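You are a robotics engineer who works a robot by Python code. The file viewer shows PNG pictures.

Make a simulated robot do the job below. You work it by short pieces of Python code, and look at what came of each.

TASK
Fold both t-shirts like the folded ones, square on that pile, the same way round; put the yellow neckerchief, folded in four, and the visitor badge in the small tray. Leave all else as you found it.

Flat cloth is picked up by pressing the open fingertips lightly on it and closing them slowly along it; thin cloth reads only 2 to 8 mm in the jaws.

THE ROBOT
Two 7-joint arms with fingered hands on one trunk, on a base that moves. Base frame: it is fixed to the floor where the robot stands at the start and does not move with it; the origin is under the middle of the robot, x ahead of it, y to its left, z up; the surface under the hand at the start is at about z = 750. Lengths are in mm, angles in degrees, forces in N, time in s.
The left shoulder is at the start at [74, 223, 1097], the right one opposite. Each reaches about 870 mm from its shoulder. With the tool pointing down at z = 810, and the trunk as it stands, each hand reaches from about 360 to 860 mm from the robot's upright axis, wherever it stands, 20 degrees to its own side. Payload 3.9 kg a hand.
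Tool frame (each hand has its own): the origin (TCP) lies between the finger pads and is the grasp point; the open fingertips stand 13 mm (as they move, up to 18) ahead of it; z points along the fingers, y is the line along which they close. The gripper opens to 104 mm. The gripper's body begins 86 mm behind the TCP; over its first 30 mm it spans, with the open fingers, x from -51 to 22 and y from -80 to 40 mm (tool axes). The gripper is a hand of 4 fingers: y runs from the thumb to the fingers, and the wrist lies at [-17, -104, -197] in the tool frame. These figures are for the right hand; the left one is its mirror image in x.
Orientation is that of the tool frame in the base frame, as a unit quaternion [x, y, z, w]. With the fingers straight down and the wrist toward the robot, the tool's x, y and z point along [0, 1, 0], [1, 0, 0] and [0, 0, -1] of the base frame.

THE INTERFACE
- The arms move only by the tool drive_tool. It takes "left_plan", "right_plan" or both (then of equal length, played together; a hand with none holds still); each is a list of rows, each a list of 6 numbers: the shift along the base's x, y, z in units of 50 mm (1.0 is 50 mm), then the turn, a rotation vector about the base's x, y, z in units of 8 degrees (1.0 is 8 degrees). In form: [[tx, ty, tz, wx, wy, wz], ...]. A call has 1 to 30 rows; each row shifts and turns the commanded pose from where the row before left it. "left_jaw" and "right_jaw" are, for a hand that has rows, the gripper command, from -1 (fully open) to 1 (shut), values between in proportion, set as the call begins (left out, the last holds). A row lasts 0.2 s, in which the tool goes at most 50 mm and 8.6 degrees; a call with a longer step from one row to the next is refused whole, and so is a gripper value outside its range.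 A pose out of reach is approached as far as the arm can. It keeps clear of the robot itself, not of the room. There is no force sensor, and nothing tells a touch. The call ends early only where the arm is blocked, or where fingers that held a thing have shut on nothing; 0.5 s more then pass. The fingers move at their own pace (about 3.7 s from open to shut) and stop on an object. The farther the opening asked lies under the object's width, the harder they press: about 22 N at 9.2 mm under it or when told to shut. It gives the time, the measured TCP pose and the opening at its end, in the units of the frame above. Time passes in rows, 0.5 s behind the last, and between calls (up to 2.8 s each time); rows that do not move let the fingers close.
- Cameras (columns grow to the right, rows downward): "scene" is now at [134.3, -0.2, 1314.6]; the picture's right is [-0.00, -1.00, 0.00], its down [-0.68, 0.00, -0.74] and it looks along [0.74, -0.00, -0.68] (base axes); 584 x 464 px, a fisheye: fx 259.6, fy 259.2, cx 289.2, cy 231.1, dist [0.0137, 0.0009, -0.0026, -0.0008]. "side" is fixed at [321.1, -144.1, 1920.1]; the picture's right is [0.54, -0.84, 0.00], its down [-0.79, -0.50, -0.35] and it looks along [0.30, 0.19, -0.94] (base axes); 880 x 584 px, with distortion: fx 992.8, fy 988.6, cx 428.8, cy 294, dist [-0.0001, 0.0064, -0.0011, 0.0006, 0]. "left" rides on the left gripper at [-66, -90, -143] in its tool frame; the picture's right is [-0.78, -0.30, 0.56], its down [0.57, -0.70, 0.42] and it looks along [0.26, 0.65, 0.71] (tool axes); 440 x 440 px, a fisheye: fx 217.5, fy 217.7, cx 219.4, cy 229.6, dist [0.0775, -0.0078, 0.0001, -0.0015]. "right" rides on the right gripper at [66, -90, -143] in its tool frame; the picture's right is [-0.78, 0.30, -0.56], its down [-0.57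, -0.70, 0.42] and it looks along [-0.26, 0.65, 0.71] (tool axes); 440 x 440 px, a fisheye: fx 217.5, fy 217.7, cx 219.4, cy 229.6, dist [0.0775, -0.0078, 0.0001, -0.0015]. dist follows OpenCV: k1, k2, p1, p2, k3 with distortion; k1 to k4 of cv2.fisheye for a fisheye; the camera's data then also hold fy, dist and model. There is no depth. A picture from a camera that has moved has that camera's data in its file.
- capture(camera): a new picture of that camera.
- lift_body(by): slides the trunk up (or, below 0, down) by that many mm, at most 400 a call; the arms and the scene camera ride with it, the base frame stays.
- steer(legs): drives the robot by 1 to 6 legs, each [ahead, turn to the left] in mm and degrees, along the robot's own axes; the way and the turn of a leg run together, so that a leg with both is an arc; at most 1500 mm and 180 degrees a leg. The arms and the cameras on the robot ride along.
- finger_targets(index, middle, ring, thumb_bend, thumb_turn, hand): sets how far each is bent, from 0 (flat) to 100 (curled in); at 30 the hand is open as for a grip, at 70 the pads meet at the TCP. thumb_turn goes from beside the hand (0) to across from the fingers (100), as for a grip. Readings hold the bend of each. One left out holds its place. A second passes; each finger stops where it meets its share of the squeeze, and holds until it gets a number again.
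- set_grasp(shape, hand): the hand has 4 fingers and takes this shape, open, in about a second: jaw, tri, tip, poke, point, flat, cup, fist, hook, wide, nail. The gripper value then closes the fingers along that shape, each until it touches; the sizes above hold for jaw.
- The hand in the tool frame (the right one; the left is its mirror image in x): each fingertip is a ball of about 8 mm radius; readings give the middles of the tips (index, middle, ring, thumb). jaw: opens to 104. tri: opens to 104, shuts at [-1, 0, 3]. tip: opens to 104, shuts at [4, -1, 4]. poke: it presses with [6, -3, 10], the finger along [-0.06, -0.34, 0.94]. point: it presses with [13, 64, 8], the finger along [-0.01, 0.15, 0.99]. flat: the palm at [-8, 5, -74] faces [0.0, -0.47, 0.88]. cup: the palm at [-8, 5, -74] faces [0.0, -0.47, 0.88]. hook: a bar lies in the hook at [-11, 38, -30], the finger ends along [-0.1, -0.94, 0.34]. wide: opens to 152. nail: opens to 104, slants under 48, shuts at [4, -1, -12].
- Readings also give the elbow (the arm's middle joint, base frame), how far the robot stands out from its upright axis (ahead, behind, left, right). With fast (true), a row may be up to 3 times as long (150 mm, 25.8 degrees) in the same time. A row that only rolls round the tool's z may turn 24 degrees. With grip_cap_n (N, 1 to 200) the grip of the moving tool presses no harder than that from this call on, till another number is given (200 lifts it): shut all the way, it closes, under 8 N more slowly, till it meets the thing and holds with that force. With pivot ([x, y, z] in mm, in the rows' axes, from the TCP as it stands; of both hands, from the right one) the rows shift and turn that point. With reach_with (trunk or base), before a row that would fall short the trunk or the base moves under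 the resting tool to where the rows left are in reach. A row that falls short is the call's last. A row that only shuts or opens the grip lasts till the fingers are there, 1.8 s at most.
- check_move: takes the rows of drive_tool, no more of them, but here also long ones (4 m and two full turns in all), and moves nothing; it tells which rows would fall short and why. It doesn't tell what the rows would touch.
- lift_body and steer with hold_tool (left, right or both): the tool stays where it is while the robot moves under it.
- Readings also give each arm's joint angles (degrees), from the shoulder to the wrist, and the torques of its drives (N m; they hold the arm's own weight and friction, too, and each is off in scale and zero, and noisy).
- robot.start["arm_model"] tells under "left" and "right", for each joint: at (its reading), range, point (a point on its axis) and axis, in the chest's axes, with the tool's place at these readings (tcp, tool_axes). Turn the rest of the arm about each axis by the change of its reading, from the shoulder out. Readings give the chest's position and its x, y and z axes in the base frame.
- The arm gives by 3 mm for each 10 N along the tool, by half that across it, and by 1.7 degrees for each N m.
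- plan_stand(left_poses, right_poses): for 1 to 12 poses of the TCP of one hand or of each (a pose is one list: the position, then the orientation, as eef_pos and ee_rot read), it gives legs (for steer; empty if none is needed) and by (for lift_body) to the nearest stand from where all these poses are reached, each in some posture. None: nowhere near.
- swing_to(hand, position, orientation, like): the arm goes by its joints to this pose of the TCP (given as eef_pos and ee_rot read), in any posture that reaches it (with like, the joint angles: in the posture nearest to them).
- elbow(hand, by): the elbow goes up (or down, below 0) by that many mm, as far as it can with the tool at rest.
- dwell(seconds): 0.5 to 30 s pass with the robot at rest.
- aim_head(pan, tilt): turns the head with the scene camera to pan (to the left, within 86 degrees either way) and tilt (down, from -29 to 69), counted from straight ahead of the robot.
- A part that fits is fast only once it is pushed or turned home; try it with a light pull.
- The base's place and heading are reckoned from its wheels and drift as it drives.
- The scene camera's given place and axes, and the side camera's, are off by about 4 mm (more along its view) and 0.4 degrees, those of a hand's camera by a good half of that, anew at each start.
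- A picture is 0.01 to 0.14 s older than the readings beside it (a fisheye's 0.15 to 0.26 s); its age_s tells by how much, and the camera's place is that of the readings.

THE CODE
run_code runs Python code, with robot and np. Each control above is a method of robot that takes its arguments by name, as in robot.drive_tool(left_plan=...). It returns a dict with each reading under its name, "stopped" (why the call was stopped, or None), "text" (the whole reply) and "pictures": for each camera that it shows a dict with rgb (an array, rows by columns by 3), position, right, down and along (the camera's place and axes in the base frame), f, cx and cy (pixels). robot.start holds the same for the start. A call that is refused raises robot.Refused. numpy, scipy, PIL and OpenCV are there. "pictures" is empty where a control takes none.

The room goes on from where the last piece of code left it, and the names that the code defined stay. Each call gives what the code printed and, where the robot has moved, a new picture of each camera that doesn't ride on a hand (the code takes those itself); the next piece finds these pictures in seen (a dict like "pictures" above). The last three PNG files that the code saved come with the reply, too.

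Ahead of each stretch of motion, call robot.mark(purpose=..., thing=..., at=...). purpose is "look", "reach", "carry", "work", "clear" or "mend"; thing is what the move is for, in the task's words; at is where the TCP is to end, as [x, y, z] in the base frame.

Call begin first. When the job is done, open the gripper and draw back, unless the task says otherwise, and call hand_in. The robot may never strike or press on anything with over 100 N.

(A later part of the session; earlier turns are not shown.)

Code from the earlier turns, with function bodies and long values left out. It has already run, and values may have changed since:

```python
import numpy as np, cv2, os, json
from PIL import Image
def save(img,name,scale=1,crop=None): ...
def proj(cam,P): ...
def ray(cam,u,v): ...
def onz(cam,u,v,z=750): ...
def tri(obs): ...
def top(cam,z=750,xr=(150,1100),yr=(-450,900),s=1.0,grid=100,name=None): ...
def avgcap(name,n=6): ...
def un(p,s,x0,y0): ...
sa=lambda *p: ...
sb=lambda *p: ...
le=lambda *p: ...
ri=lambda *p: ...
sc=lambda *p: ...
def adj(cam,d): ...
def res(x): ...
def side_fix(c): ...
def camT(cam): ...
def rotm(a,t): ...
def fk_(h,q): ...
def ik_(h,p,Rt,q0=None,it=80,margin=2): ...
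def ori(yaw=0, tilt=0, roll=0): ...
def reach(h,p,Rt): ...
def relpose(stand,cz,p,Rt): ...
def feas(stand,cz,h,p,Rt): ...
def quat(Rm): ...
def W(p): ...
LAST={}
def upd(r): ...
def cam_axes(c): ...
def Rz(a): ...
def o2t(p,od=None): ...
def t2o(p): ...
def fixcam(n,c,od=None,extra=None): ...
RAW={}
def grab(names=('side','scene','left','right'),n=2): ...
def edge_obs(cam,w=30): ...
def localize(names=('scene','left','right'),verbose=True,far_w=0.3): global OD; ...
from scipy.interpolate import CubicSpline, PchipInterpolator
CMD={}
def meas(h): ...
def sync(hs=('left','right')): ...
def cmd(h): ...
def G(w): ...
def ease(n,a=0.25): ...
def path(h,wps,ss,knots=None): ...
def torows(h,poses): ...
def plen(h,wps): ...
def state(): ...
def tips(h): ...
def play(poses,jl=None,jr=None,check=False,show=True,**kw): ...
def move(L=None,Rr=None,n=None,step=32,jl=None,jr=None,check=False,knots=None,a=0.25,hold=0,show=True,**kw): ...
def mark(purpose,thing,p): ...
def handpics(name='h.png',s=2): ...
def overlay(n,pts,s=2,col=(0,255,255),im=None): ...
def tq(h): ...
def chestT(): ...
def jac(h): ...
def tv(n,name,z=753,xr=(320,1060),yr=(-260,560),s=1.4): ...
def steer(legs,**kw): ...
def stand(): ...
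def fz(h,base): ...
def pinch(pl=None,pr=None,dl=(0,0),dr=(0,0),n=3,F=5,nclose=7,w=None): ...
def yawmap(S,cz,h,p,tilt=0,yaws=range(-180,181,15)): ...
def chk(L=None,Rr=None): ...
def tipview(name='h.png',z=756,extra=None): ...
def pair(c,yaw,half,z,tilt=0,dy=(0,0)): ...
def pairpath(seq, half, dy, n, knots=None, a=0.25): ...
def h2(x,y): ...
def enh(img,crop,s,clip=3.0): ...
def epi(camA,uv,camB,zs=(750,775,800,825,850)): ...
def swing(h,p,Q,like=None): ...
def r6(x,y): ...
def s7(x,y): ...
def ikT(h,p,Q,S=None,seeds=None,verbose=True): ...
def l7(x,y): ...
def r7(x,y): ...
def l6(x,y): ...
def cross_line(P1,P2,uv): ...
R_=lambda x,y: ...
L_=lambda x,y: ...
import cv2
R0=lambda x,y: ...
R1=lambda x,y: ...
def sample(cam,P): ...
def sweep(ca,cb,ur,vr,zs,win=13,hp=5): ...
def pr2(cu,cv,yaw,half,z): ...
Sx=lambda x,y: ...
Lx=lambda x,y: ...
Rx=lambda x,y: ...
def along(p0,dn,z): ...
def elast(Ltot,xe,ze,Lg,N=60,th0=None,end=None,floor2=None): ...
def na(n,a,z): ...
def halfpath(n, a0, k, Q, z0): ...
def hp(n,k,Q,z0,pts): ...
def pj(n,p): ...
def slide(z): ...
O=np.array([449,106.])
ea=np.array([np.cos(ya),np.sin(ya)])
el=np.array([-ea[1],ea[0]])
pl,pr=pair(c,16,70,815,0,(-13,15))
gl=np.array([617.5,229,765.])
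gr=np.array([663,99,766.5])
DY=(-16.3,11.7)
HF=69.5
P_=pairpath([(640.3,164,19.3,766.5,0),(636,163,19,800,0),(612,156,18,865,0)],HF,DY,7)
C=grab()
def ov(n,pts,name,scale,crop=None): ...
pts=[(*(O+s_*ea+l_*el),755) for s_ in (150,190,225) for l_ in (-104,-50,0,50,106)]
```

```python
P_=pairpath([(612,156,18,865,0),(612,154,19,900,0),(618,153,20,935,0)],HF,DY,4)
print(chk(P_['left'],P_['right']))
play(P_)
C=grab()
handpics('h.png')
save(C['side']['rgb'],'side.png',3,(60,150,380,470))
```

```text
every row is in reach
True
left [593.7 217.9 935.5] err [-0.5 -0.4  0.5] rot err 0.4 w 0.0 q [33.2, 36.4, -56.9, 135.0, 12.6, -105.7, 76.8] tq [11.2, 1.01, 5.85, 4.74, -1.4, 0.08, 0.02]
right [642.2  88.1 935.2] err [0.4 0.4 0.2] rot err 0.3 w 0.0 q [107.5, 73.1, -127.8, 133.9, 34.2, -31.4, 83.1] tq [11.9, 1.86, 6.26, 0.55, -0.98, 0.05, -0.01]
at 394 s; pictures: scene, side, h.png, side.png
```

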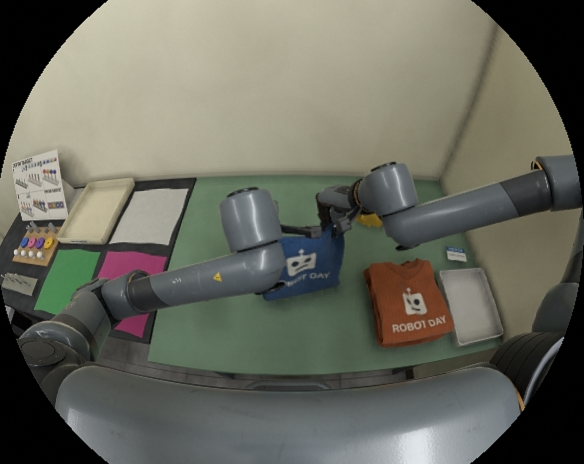

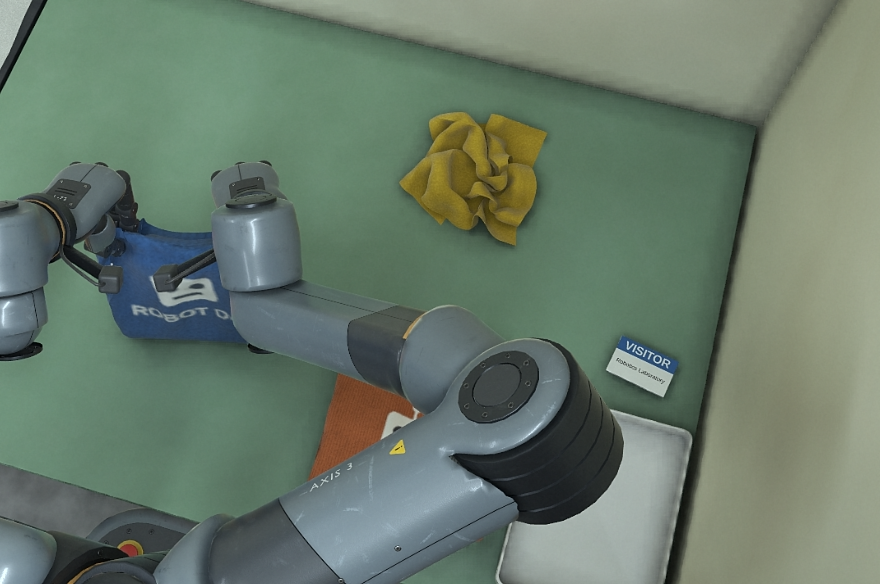

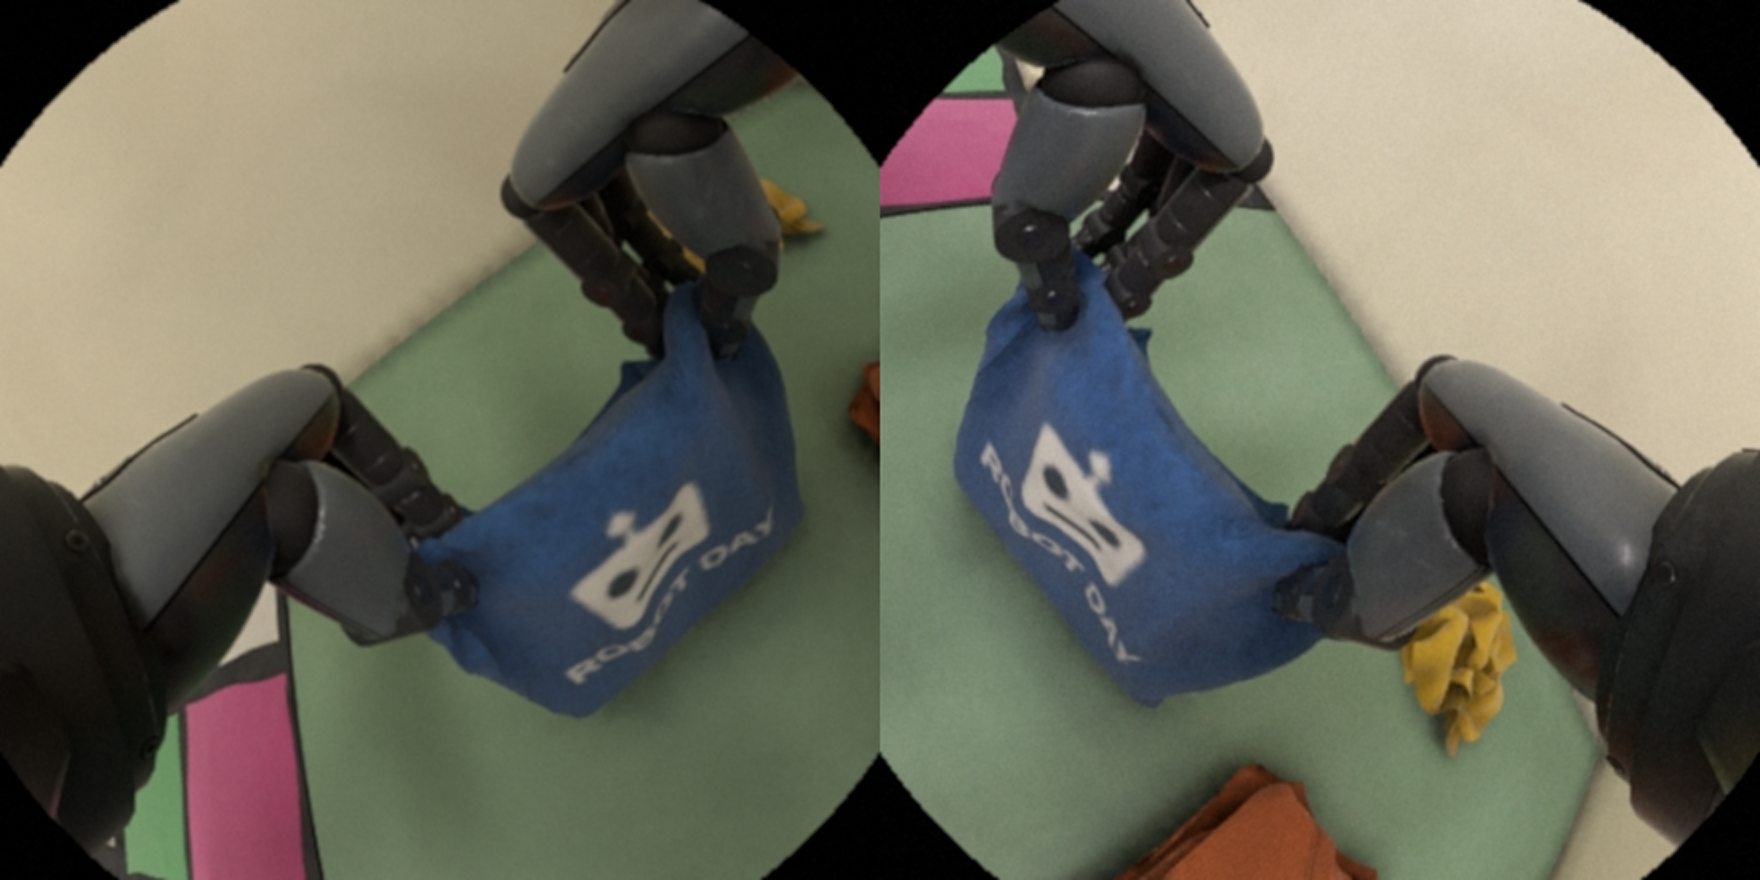

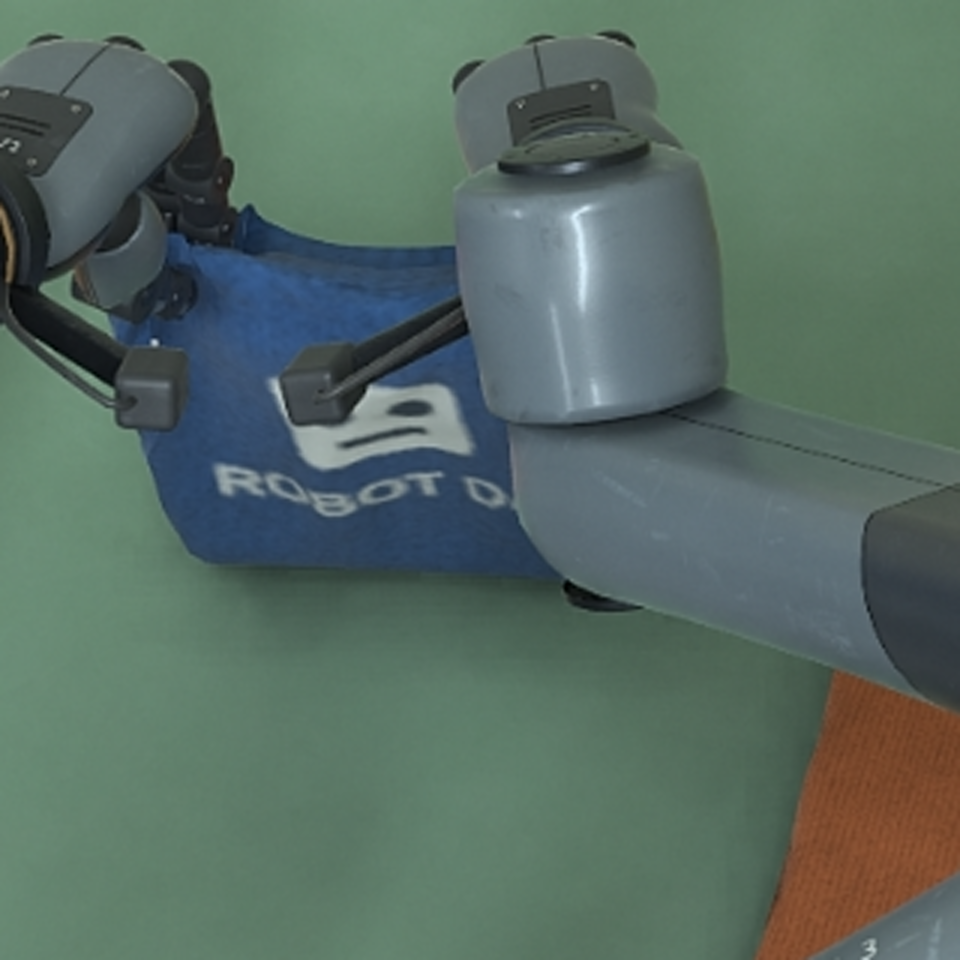

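```python
print(tri([(C['left'],*h2(580,716)),(C['right'],*h2(957,475)),(C['side'],60+205/3,150+562/3)]))
print(tri([(C['left'],*h2(803,512)),(C['right'],*h2(1155,707))]))
print(stand())
```

```text
(array([532.17, 255.59, 721.94]), array([4.2, 1.6, 3. ]))
(array([597.83,  20.32, 680.71]), array([4.2, 4.2]))
[ 147.15  176.82    0.19 1187.1 ]
at 394 s; pictures: none, as the robot has not moved
```

```python
upd(robot.lift_body(by=60)); sync(); state()
P_=pairpath([(618,153,20,995,0),(640,145,22,1008,0),(668,135,26,1018,0)],HF,DY,4)
print(chk(P_['left'],P_['right']))
play(P_)
C=grab()
handpics('h.png')
save(C['side']['rgb'],'side.png',3,(20,60,340,380))
save(C['scene']['rgb'],'scene.png',6,(220,190,390,330))
```

```text
left [594.2 217.8 994.5] err [0. 0. 0.] rot err 0.0 w 0.0 q [33.0, 36.3, -56.9, 134.9, 12.4, -105.5, 76.6] tq [11.44, 1.08, 6.16, 5.17, -1.25, -0.04, -0.03]
right [641.9  88.  994.1] err [0. 0. 0.] rot err 0.0 w 0.0 q [107.6, 72.9, -128.1, 133.8, 33.8, -31.3, 83.6] tq [11.89, 2.27, 6.37, 0.53, -0.94, 0.1, 0.04]
every row is in reach
True
left [ 636.5  197.6 1018.4] err [-1.   0.1  0.4] rot err 0.4 w 0.0 q [40.3, 29.0, -54.2, 125.1, 15.3, -110.1, 79.4] tq [12.39, 0.79, 6.1, 4.68, -1.4, 0.03, 0.03]
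right [ 698.4   72.8 1019.3] err [-0.   0.2  1.3] rot err 0.4 w 0.0 q [109.9, 71.5, -124.4, 124.3, 59.7, -23.8, 56.7] tq [12.62, 2.45, 7.37, -1.36, -1.1, 0.23, 0.07]
at 397 s; pictures: scene, side, h.png, side.png, scene.png
```

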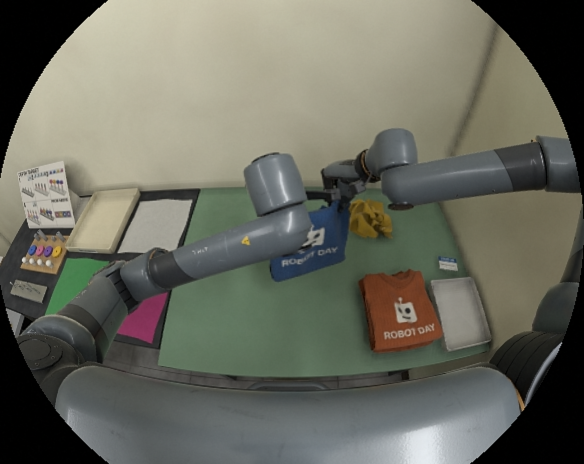

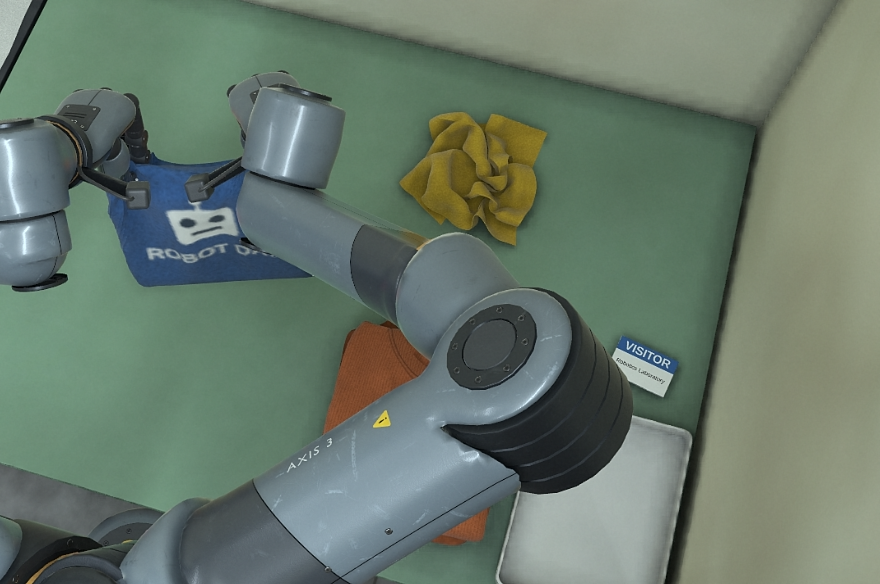

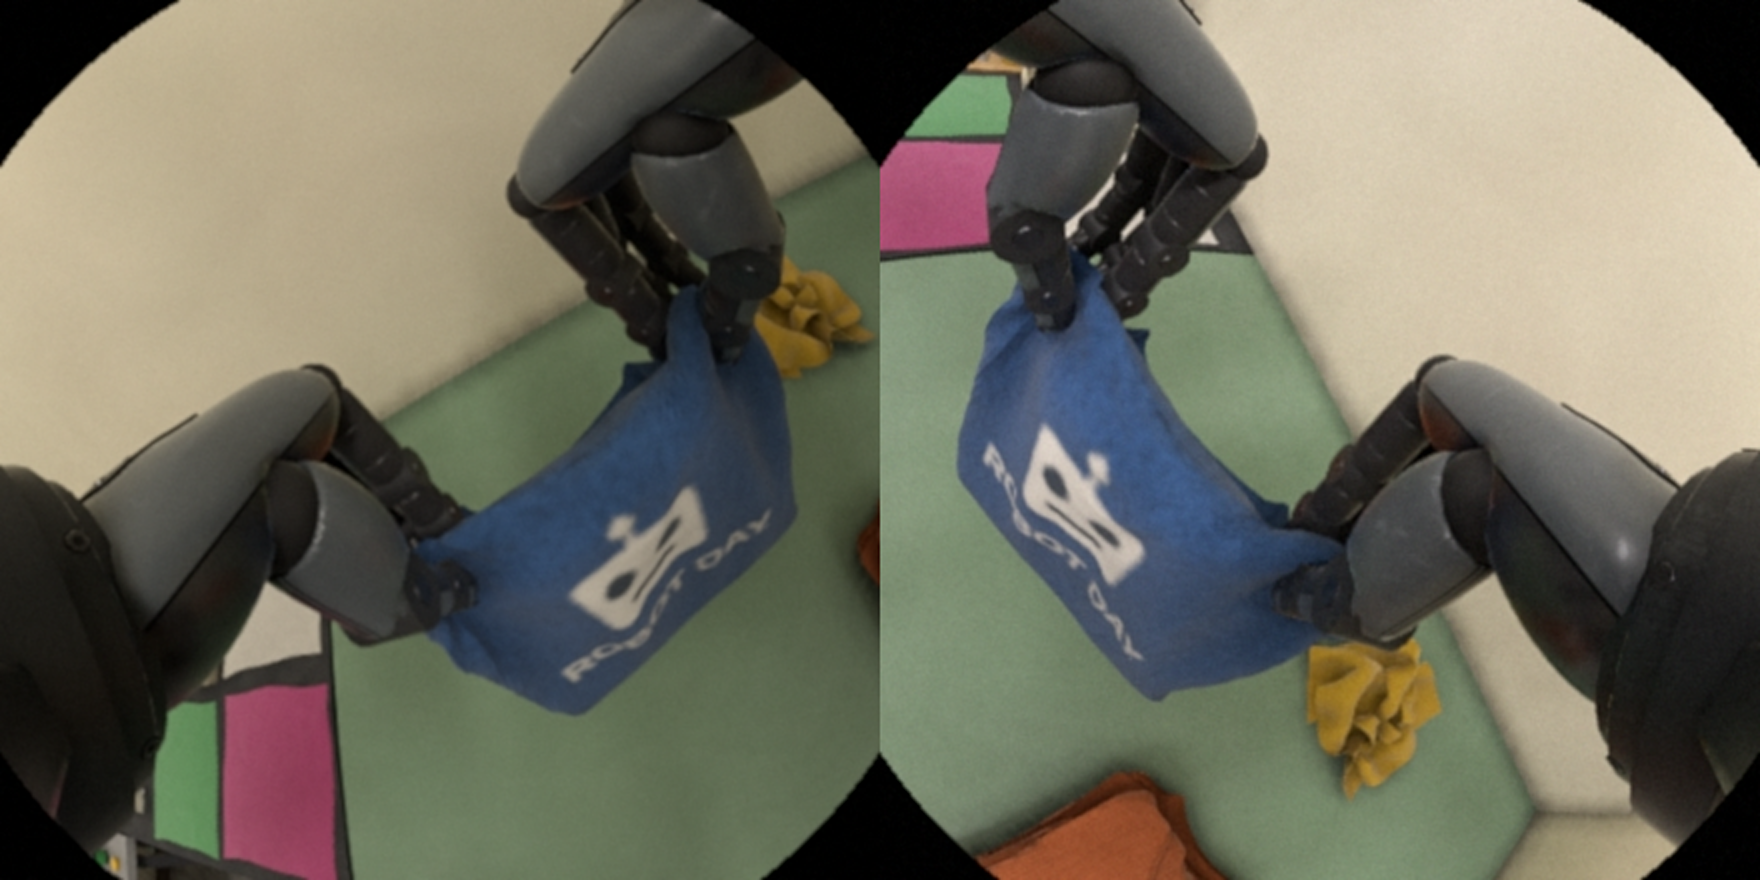

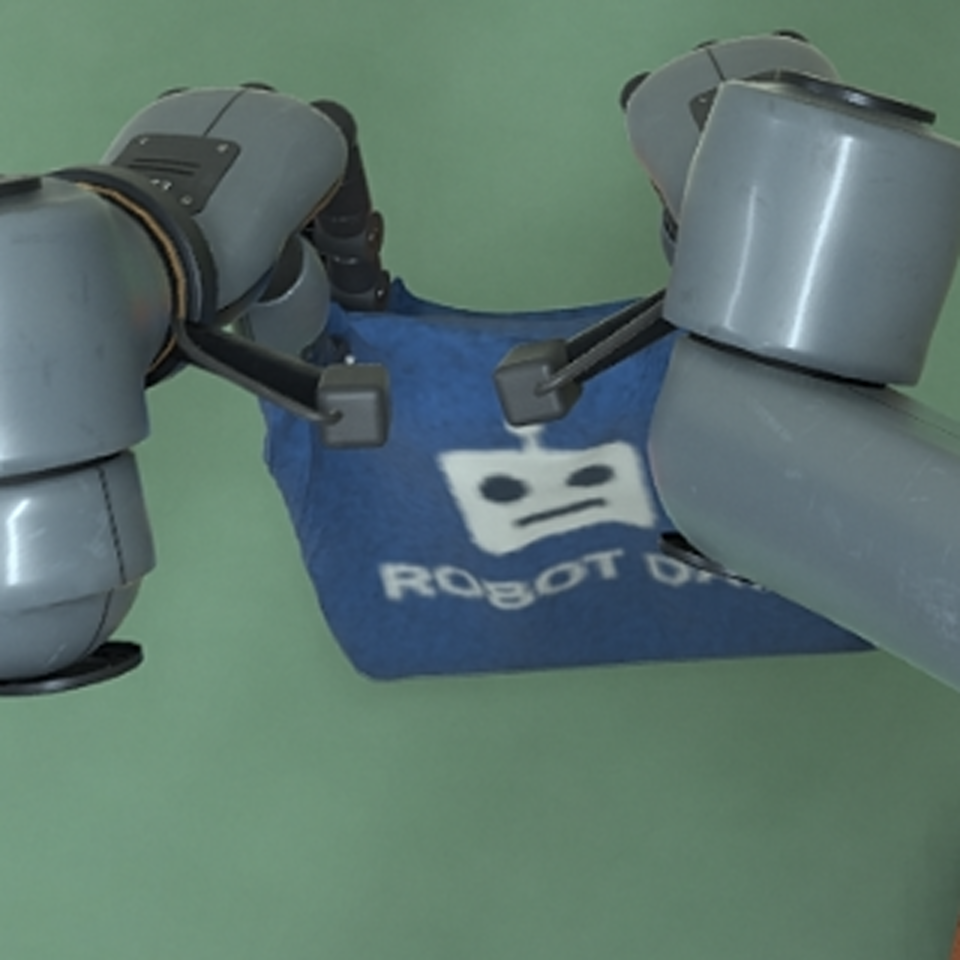

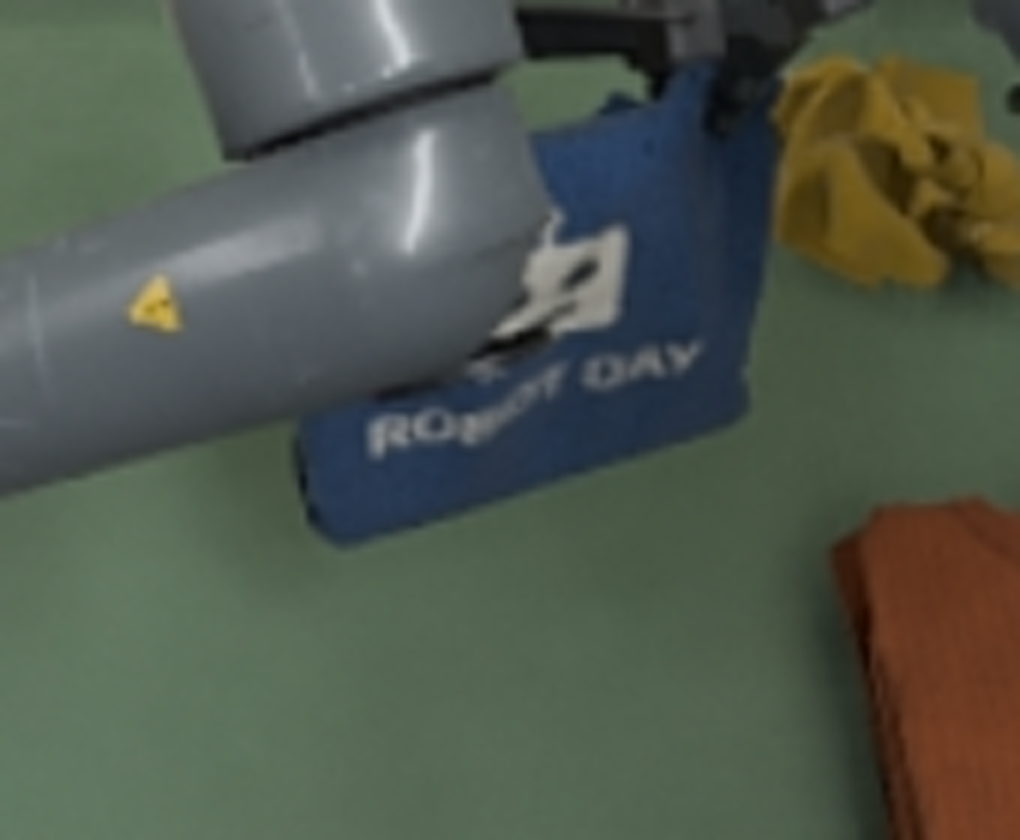

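```python
sc_=lambda x,y: un((x,y),6,220,190)
sd_=lambda x,y: un((x,y),3,20,60)
a_=tri([(C['left'],*h2(578,714)),(C['scene'],*sc_(340,547)),(C['side'],*sd_(372,680))]); print(a_)
print(tri([(C['left'],*h2(578,714)),(C['scene'],*sc_(340,547))]))
b_=tri([(C['right'],*h2(1157,700)),(C['scene'],*sc_(748,415))]); print(b_)
print(tri([(C['right'],*h2(1157,700)),(C['scene'],*sc_(748,415)),(C['left'],*h2(795,520))]))
cc=np.array([668,135,1018]); y_=np.radians(26); E=np.array([[np.cos(y_),np.sin(y_),0],[-np.sin(y_),np.cos(y_),0],[0,0,1]])
print(E@(a_[0]-cc),E@(b_[0]-cc))
r=robot.dwell.__doc__
print({k:v for k,v in LAST.items() if k not in('text','pictures')})
```

```text
(array([568.38, 209.54, 857.65]), array([4. , 1.8, 4.6]))
(array([567.8 , 210.27, 864.55]), array([1.5, 1.5]))
(array([655.37,  17.44, 825.67]), array([1.4, 1.4]))
(array([648.32,  21.72, 832.93]), array([6.8, 2.5, 9.1]))
[ -56.86  110.66 -160.35] [ -62.89 -100.13 -192.33]
{'stopped': None, 'time_s': 396.4, 'left_eef_pos': [548.9, 366.6, 1018.4], 'left_ee_rot': [0.525, 0.851, -0.001, 0.001], 'left_grip_width': 0.0, 'left_shape': 'jaw', 'left_bend': [70.0, 71.0, 71.0, 64.0, 100.0], 'left_fingertips': [[-6.7, 2.0, 4.2], [10.8, 4.2, 5.2], [28.7, 1.7, 1.0], [1.5, -16.3, 3.2]], 'left_joint angles': [40.3, 29.0, -54.2, 125.1, 15.3, -110.1, 79.4], 'left_joint torques': [12.39, 0.79, 6.1, 4.68, -1.4, 0.03, 0.03], 'left_elbow': [265.0, 591.9, 1064.0], 'right_eef_pos': [644.0, 264.7, 1019.3], 'right_ee_rot': [0.308, 0.951, -0.001, -0.003], 'right_grip_width': 0.0, 'right_shape': 'jaw', 'right_bend': [71.0, 71.0, 72.0, 60.0, 100.0], 'right_fingertips': [[6.8, -0.2, 2.8], [-10.4, 0.4, 4.3], [-29.4, -0.2, 1.8], [-1.7, -21.1, 2.8]], 'right_joint angles': [109.9, 71.5, -124.4, 124.3, 59.7, -23.8, 56.7], 'right_joint torques':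 [12.62, 2.45, 7.37, -1.36, -1.1, 0.23, 0.07], 'right_elbow': [466.0, -109.0, 1386.1], 'trunk travel left (down, up)': [-700.0, 240.0], 'robot x, y, heading': [83.9, 206.6, 16.9], 'stands out': [600.0, 240.0, 380.0, 490.0], 'chest position': [85.6, 206.5, 1248.2], 'chest axes': [[0.9572, 0.2894, 0.0], [-0.2894, 0.9572, -0.0001], [0.0, 0.0001, 1.0]], 'head pan, tilt': [-0.1, 52.0], "left joints allow a turn about the tool's z of": [260.0, -10.0], "right joints allow a turn about the tool's z of": [40.0, -10.0], 'txt': "time_s: 396.4\nleft_eef_pos: [548.9, 366.6, 1018.4]\nleft_ee_rot: [0.525, 0.851, -0.001, 0.001]\nleft_grip_width: 0.0\nleft_shape: jaw\nleft_bend: [70.0, 71.0, 71.0, 64.0, 100.0]\nleft_fingertips: [[-6.7, 2.0, 4.2], [10.8, 4.2, 5.2], [28.7, 1.7, 1.0], [1.5, -16.3, 3.2]]\nleft_joint angles: [40.3, 29.0, -54.2, 125.1, 15.3, -110.1, 79.4]\nleft_joint torques: [12.39, 0.79, 6.1, 4.68, -1.4, 0.03, 0.03]\nleft_elbow: [265.0, 591.9, 1064.0]\nright_eef_pos: [644.0, 264.7, 1019.3]\nright_ee_rot: [0.308, 0.951, -0.001, -0.003]\nright_grip_width: 0.0\nright_shape: jaw\nright_bend: [71.0, 71.0, 72.0, 60.0, 100.0]\nright_fingertips: [[6.8, -0.2, 2.8], [-10.4, 0.4, 4.3], [-29.4, -0.2, 1.8], [-1.7, -21.1, 2.8]]\nright_joint angles: [109.9, 71.5, -124.4, 124.3, 59.7, -23.8, 56.7]\nright_joint torques: [12.62, 2.45, 7.37, -1.36, -1.1, 0.23, 0.07]\nright_elbow: [466.0, -109.0, 1386.1]\nleft joints allow a turn about the tool's z of: [260.0, -10.0]\nright joints allow a turn about the tool's z of: [40.0, -10.0]\ntrunk travel left (down, up): [-700.0, 240.0]\nrobot x, y, heading: [83.9, 206.6, 16.9]\nstands out: [600.0, 240.0, 380.0, 490.0]\nchest position: [85.6, 206.5, 1248.2]\nchest axes: [[0.9572, 0.2894, 0.0], [-0.2894, 0.9572, -0.0001], [0.0, 0.0001, 1.0]]\nhead pan, tilt: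 [-0.1, 52.0]", 'left hand out of reach, approached as far as the arm can': 'row 27 (row 27: the arm is stretched; short by 4.0 mm and 0.0 degrees)', 'stopped in row 9 (left hand)': 'the held thing left the tool; the commanded pose is now the measured one'}
at 397 s; pictures: none, as the robot has not moved
```

```python
cc=np.array([640.3,164,766]); y_=np.radians(19.3); E=np.array([[np.cos(y_),np.sin(y_),0],[-np.sin(y_),np.cos(y_),0],[0,0,1]])
for uv in [(111,411),(200,418),(290,419),(110,370),(291,375),(121,315)]:
    p=onz(C['side'],*uv,762); print(uv,np.round(p),np.round(E@(p-cc)))
# orange on pile outline
for uv in [(304,498),(330,516),(400,532),(484,540),(345,345),(362,323),(519,370),(507,357)]:
    print(uv,np.round(onz(C['side'],*uv,795)))
S1=(-3,185,-29)
for x in [(440,-133,8,1018),(497,-132,5,942),(565,-131,4,838),(595,-131,4,838)]:
    a,b=pair(x[:2],x[2],HF,x[3],0,DY)
    print(x,feas(S1,1247,'left',np.array(a[0]),a[1]),feas(S1,1247,'right',np.array(b[0]),b[1]))
```

```text
(111, 411) [433. 221. 762.] [-177.  123.   -4.]
(200, 418) [454. 116. 762.] [-191.   16.   -4.]
(290, 419) [483.  13. 762.] [-198.  -91.   -4.]
(110, 370) [480. 242. 762.] [-126.  127.   -4.]
(291, 375) [535.  29. 762.] [-144.  -92.   -4.]
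(121, 315) [550. 257. 762.] [-55. 118.  -4.]
(304, 498) [395. -39. 795.]
(330, 516) [384. -73. 795.]
(400, 532) [ 389. -154.  795.]
(484, 540) [ 407. -245.  795.]
(345, 345) [580. -28. 795.]
(362, 323) [612. -39. 795.]
(519, 370) [ 608. -234.  795.]
(507, 357) [ 620. -216.  795.]
(440, -133, 8, 1018) [  56.55   30.87  -65.03  119.54   29.06 -112.36  102.27] [ 29.06  17.25 -10.75 109.24  40.68 -95.08 -13.56]
(497, -132, 5, 942) [  30.23   14.14  -46.9   103.67   -3.23 -100.01   70.23] [ 30.81  16.16 -17.89  94.06  36.93 -80.03 -13.96]
(565, -131, 4, 838) [ 27.52  12.21 -43.01  83.33  -6.05 -78.29  66.82] [ 40.07  11.18 -25.07  63.57  38.91 -59.24 -19.45]
(595, -131, 4, 838) [ 30.47  12.35 -40.99  78.45  -3.86 -75.33  64.96] [ 47.82   8.36 -25.61  50.97  41.76 -55.24 -22.05]
at 397 s; pictures: none, as the robot has not moved
```

```python
pr_=meas('right')
move(Rr=[(CMD['right'][0]*0+np.array([698.5,72.5,1038]) if False else np.array([698.5,72.5,1038]),None)],n=2)
r=steer([[-155,-29]]); print(r['stopped'])
C=grab(); localize(); C={n:fixcam(n,RAW[n]) for n in RAW}; sync(); print(stand()); state()
handpics('h.png')
save(C['scene']['rgb'],'scene.png',1.8)
```

```text
left [ 637.3  197.4 1018.3] err [-0.3 -0.1  0.3] rot err 0.4 w 0.0 q [40.4, 29.0, -54.1, 125.0, 15.3, -110.0, 79.4] tq [12.69, 0.94, 6.41, 4.49, -1.26, -0.07, 0.01]
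right [ 698.    72.7 1038.5] err [-0.5  0.2  0.5] rot err 0.5 w 0.0 q [113.6, 72.5, -124.7, 125.4, 65.6, -24.7, 53.0] tq [13.45, 1.55, 7.09, -1.75, -1.02, 0.33, 0.01]
None
OD [  5.87   2.11 -16.14]
scene {'near': (63, 0.5), 'far': (58, 3.0), 'left': (32, -0.1), 'right': (8, -0.0)}
left {'near': (1, -5.1), 'far': (2, 4.8), 'left': (3, 5.7), 'right': (1, -3.3)}
right {'near': (1, -10.2)}
[  -2.93  211.29  -28.79 1248.4 ]
left [ 436.1   -7.8 1018.8] err [0. 0. 0.] rot err 0.0 w 0.0 q [40.3, 28.9, -54.1, 125.1, 15.3, -110.1, 79.4] tq [12.59, 0.93, 6.14, 4.49, -1.35, -0.08, 0.01]
right [ 428.5 -146.3 1039.9] err [0. 0. 0.] rot err 0.0 w 0.0 q [113.6, 72.6, -124.6, 125.4, 65.7, -24.8, 52.8] tq [12.87, 2.22, 7.17, -1.49, -1.14, 0.33, 0.14]
at 401 s; pictures: scene, side, h.png, scene.png
```

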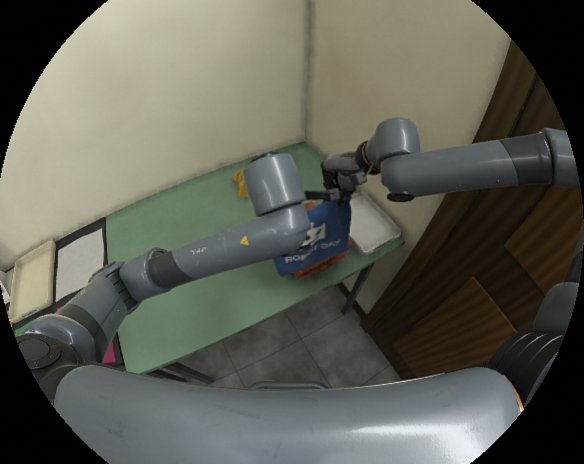

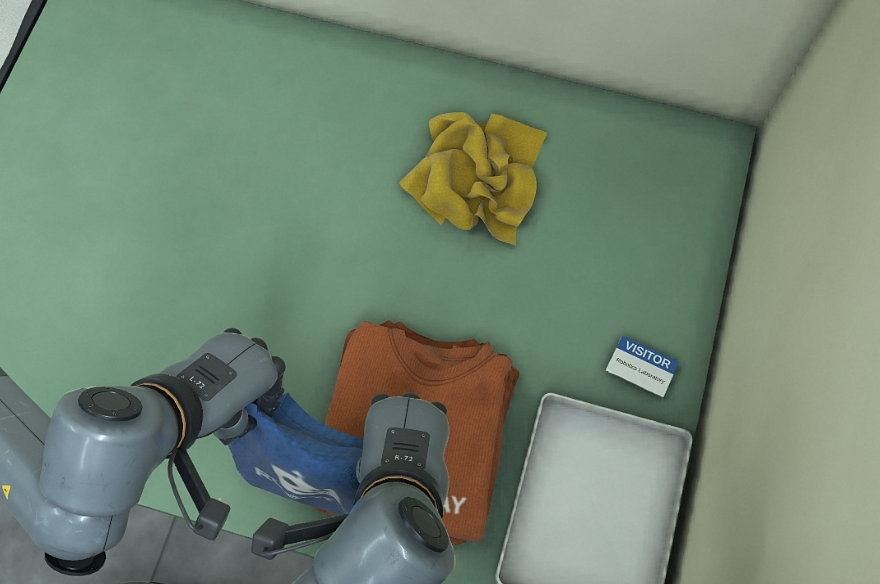

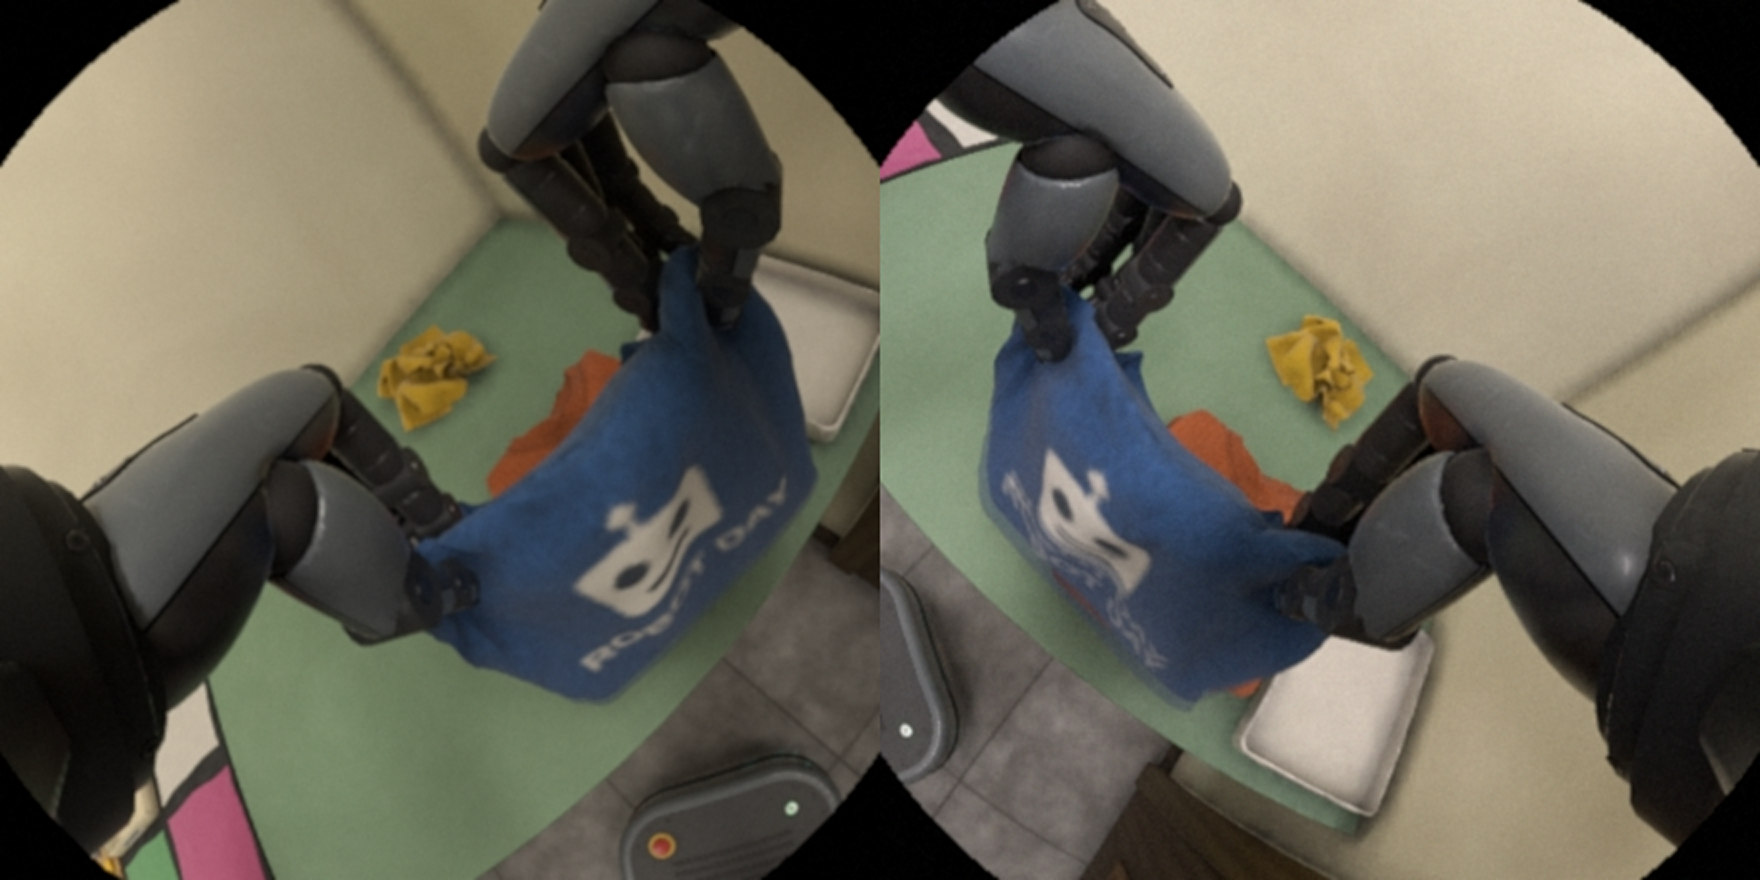

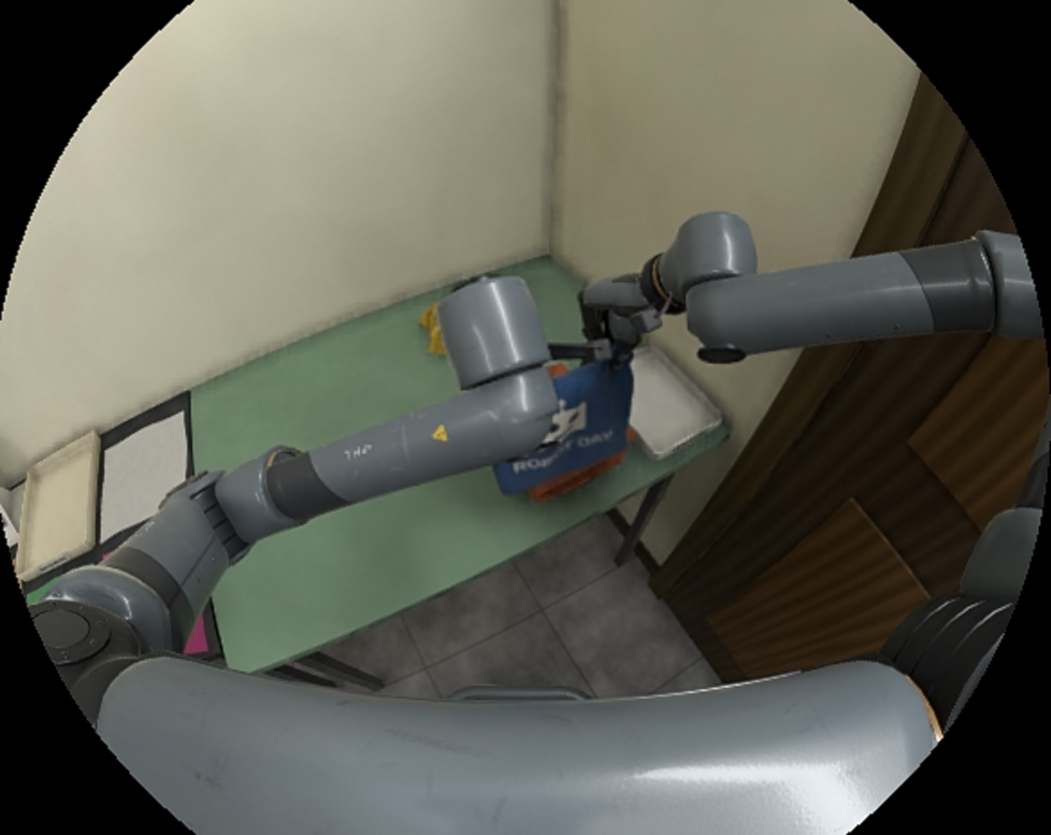

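```python
def pp2(seq,n,half=HF,dy=DY,knots=None,a=0.25):
    S=np.array(seq,float)  # u,v,yaw,z,tilt,dz(right-left)
    if knots is None:
        d=np.sqrt((np.diff(S[:,[0,1,3]],axis=0)**2).sum(1)+(3.5*np.diff(S[:,2]))**2+(3*np.diff(S[:,4]))**2); knots=np.r_[0,np.cumsum(d)]
    k=np.array(knots,float)/knots[-1]; X=PchipInterpolator(k,S)(np.clip(ease(n,a),0,1))
    out={'left':[],'right':[]}
    for x in X:
        a_,b_=pair(x[:2],x[2],half,x[3],x[4],dy)
        out['left'].append((np.array(a_[0])-[0,0,x[5]/2],a_[1])); out['right'].append((np.array(b_[0])+[0,0,x[5]/2],b_[1]))
    return out
lay=[(448,-130,3.5,1008,0,20),(452,-130,4,988,0,20),(502,-130,5.5,950,0,14),(549,-130,7,897,0,6),(577,-130,7.6,842,0,0)]
P0_=pp2([(432.3,-77,-3.1,1029,0,21),lay[0]],6)
P1_=pp2(lay,14)
print(chk(P0_['left']+P1_['left'],P0_['right']+P1_['right']))
play(P0_)
C=grab()
handpics('h.png')
save(C['scene']['rgb'],'scene.png',6,(260,180,420,310))
```

```text
every row is in reach
True
left [445.2 -60.9 997.8] err [ 1.4 -0.2 -0.2] rot err 0.5 w 0.0 q [45.6, 20.3, -57.3, 110.7, 13.6, -109.2, 84.5] tq [13.49, 0.44, 6.49, 4.98, -1.37, 0.05, -0.02]
right [ 453.4 -198.8 1017.3] err [ 1.1  0.6 -0.7] rot err 0.2 w 0.0 q [109.2, 69.2, -122.1, 113.3, 91.4, -19.9, 20.0] tq [15.2, 2.23, 7.06, -1.94, -1.12, 0.67, 0.11]
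at 405 s; pictures: scene, side, h.png, scene.png
```

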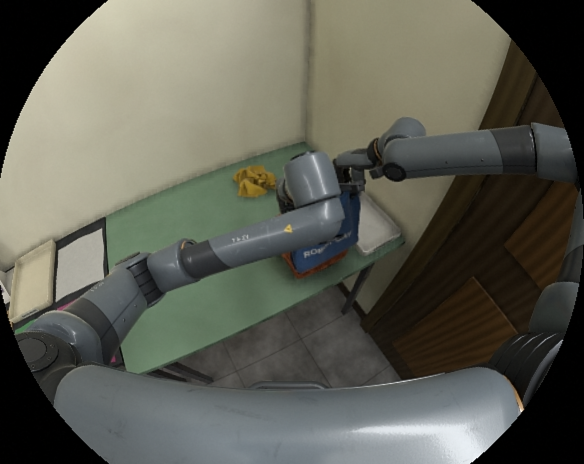

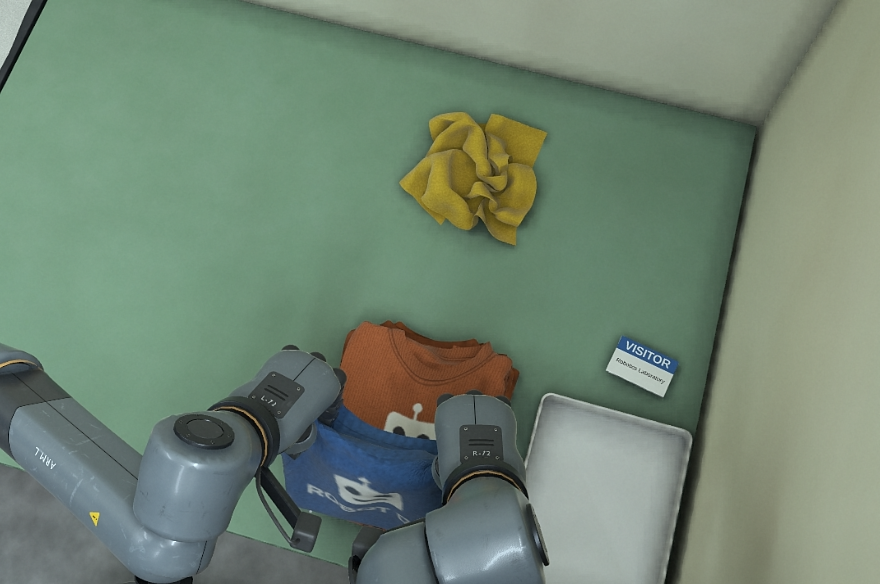

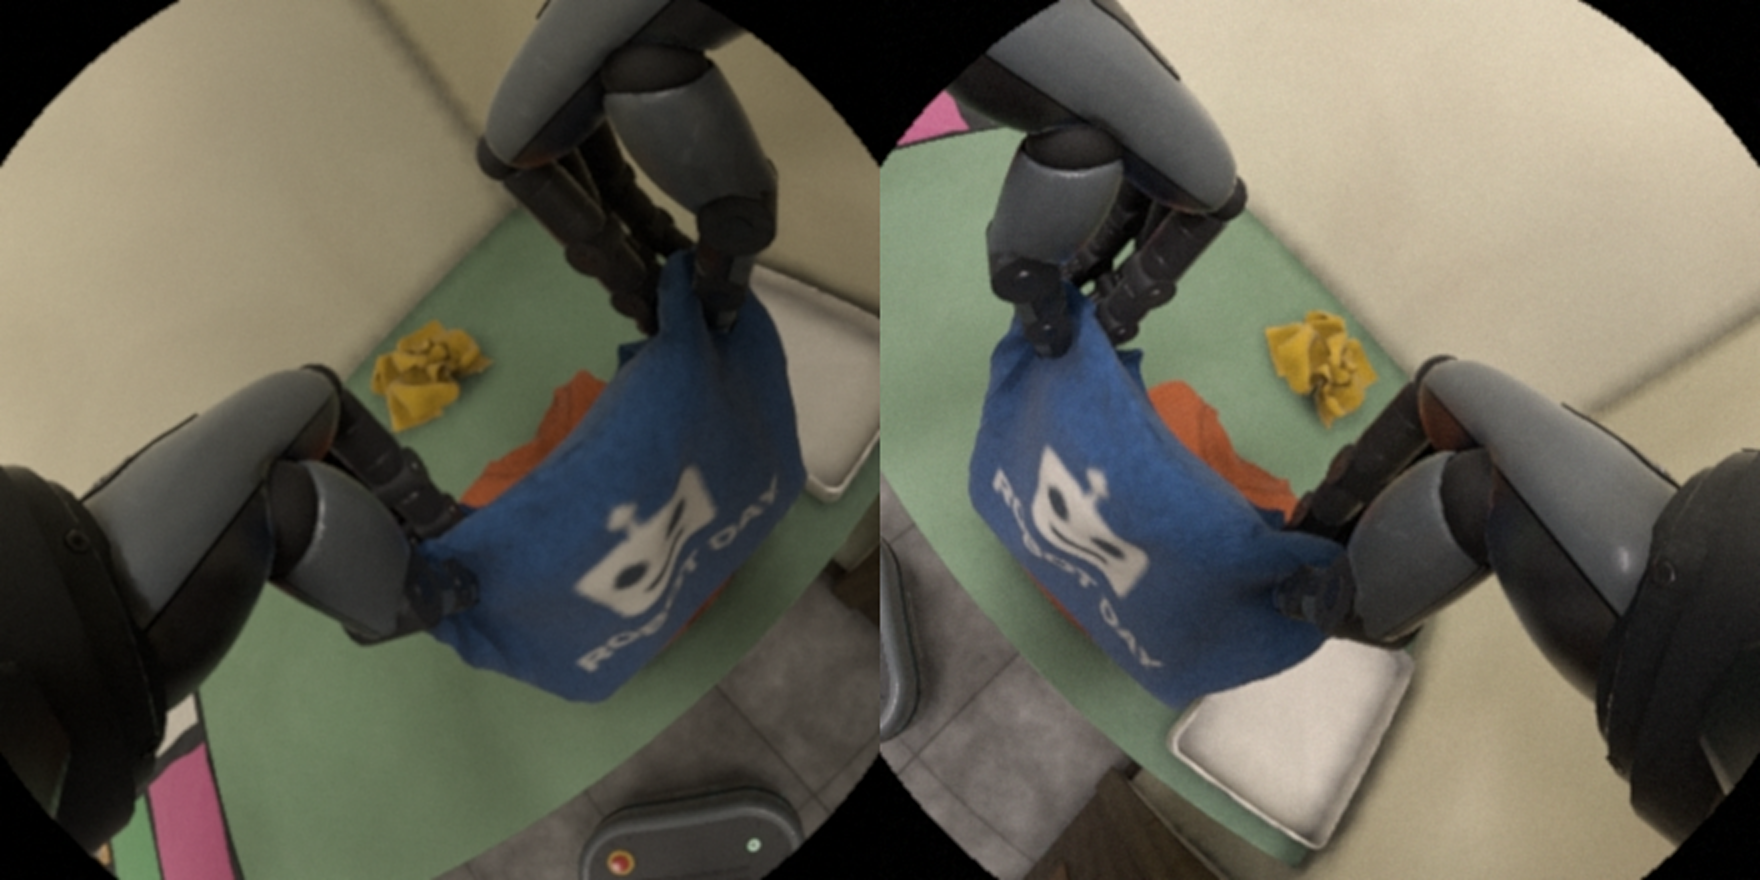

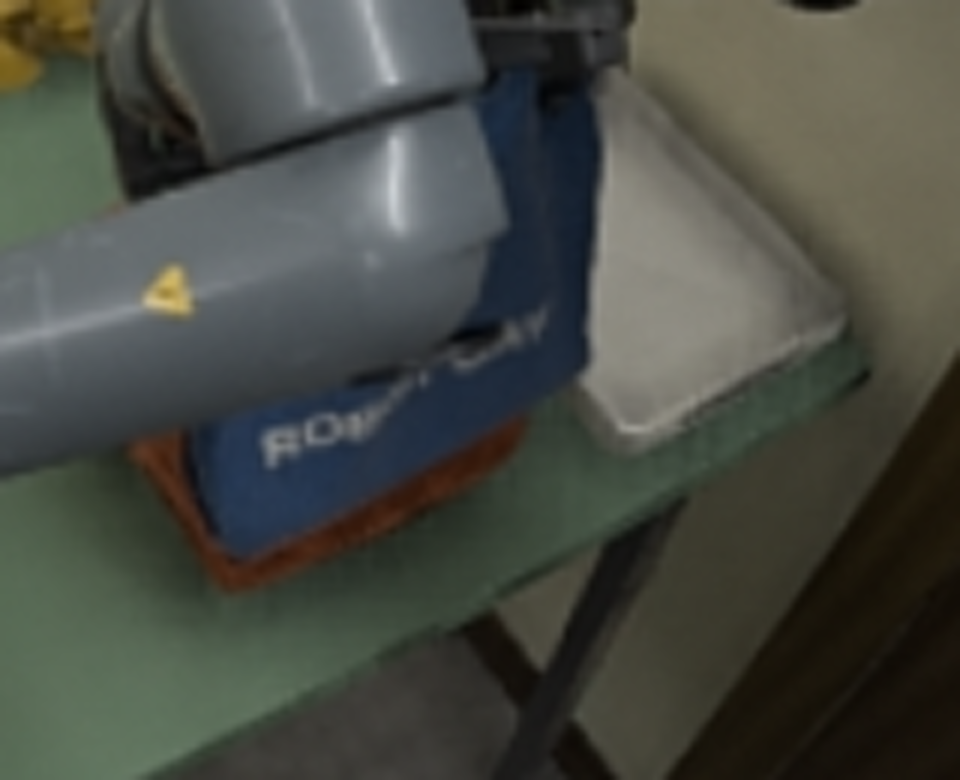

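```python
sc_=lambda x,y: un((x,y),6,260,180)
print(tri([(C['left'],*h2(592,701)),(C['scene'],*sc_(236,555))]))
print(tri([(C['right'],*h2(972,500)),(C['scene'],*sc_(225,548))]))
print(tri([(C['right'],*h2(1180,708)),(C['scene'],*sc_(585,372))]))
print(tri([(C['left'],*h2(806,485)),(C['scene'],*sc_(585,372))]))
print('pile corner', onz(C['scene'],*sc_(232,590),755), onz(C['scene'],*sc_(512,462),755))
print('tray corner', onz(C['scene'],*sc_(620,430),778),onz(C['right'],*h2(1172,742),778),onz(C['left'],*h2(835,495),778))
for z in (825,840): print(z,onz(C['side'],290,505,z),onz(C['side'],380,528,z))
```

```text
(array([386.44, -33.03, 842.85]), array([1.2, 1.2]))
(array([395.41, -37.35, 825.81]), array([3.4, 3.4]))
(array([ 402.62, -255.49,  809.6 ]), array([1.3, 1.3]))
(array([ 386.05, -229.1 ,  848.33]), array([1., 1.]))
pile corner [409.25 -48.35 755.  ] [ 401.42 -217.1   755.  ]
tray corner [ 378.5 -268.   778. ] [ 380.07 -277.72  778.  ] [ 373.01 -265.61  778.  ]
825 [380.41 -31.92 825.  ] [ 384.24 -133.58  825.  ]
840 [378.85 -34.62 840.  ] [ 382.64 -134.89  840.  ]
at 405 s; pictures: none, as the robot has not moved
```

```python
lay=[(448,-130,3.5,1008,0,20),(453,-128,3.5,986,0,20),(502,-128,5,949,0,14),(549,-128,6.5,896,0,6),(574,-128,7.3,850,0,1)]
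P1_=pp2(lay,13)
play(P1_)
C=grab()
handpics('h.png')
save(C['scene']['rgb'],'scene.png',6,(260,180,420,310))
tv('side','t.png',z=820,xr=(330,720),yr=(-300,60),s=2.5)
```

```text
left [566.2 -59.2 849.1] err [ 1.1 -0.1 -0.4] rot err 0.5 w 0.0 q [42.9, 21.5, -60.7, 81.4, 11.0, -79.8, 84.4] tq [15.45, 2.08, 6.09, 4.83, -1.41, 0.02, 0.02]
right [ 583.8 -196.7  849.8] err [ 1.   0.3 -0.7] rot err 0.3 w 0.0 q [76.3, 33.3, -96.9, 60.0, 107.2, -26.2, -14.7] tq [19.86, 5.27, 5.92, -0.81, -1.01, 0.71, 0.09]
at 410 s; pictures: scene, side, h.png, scene.png, t.png
```

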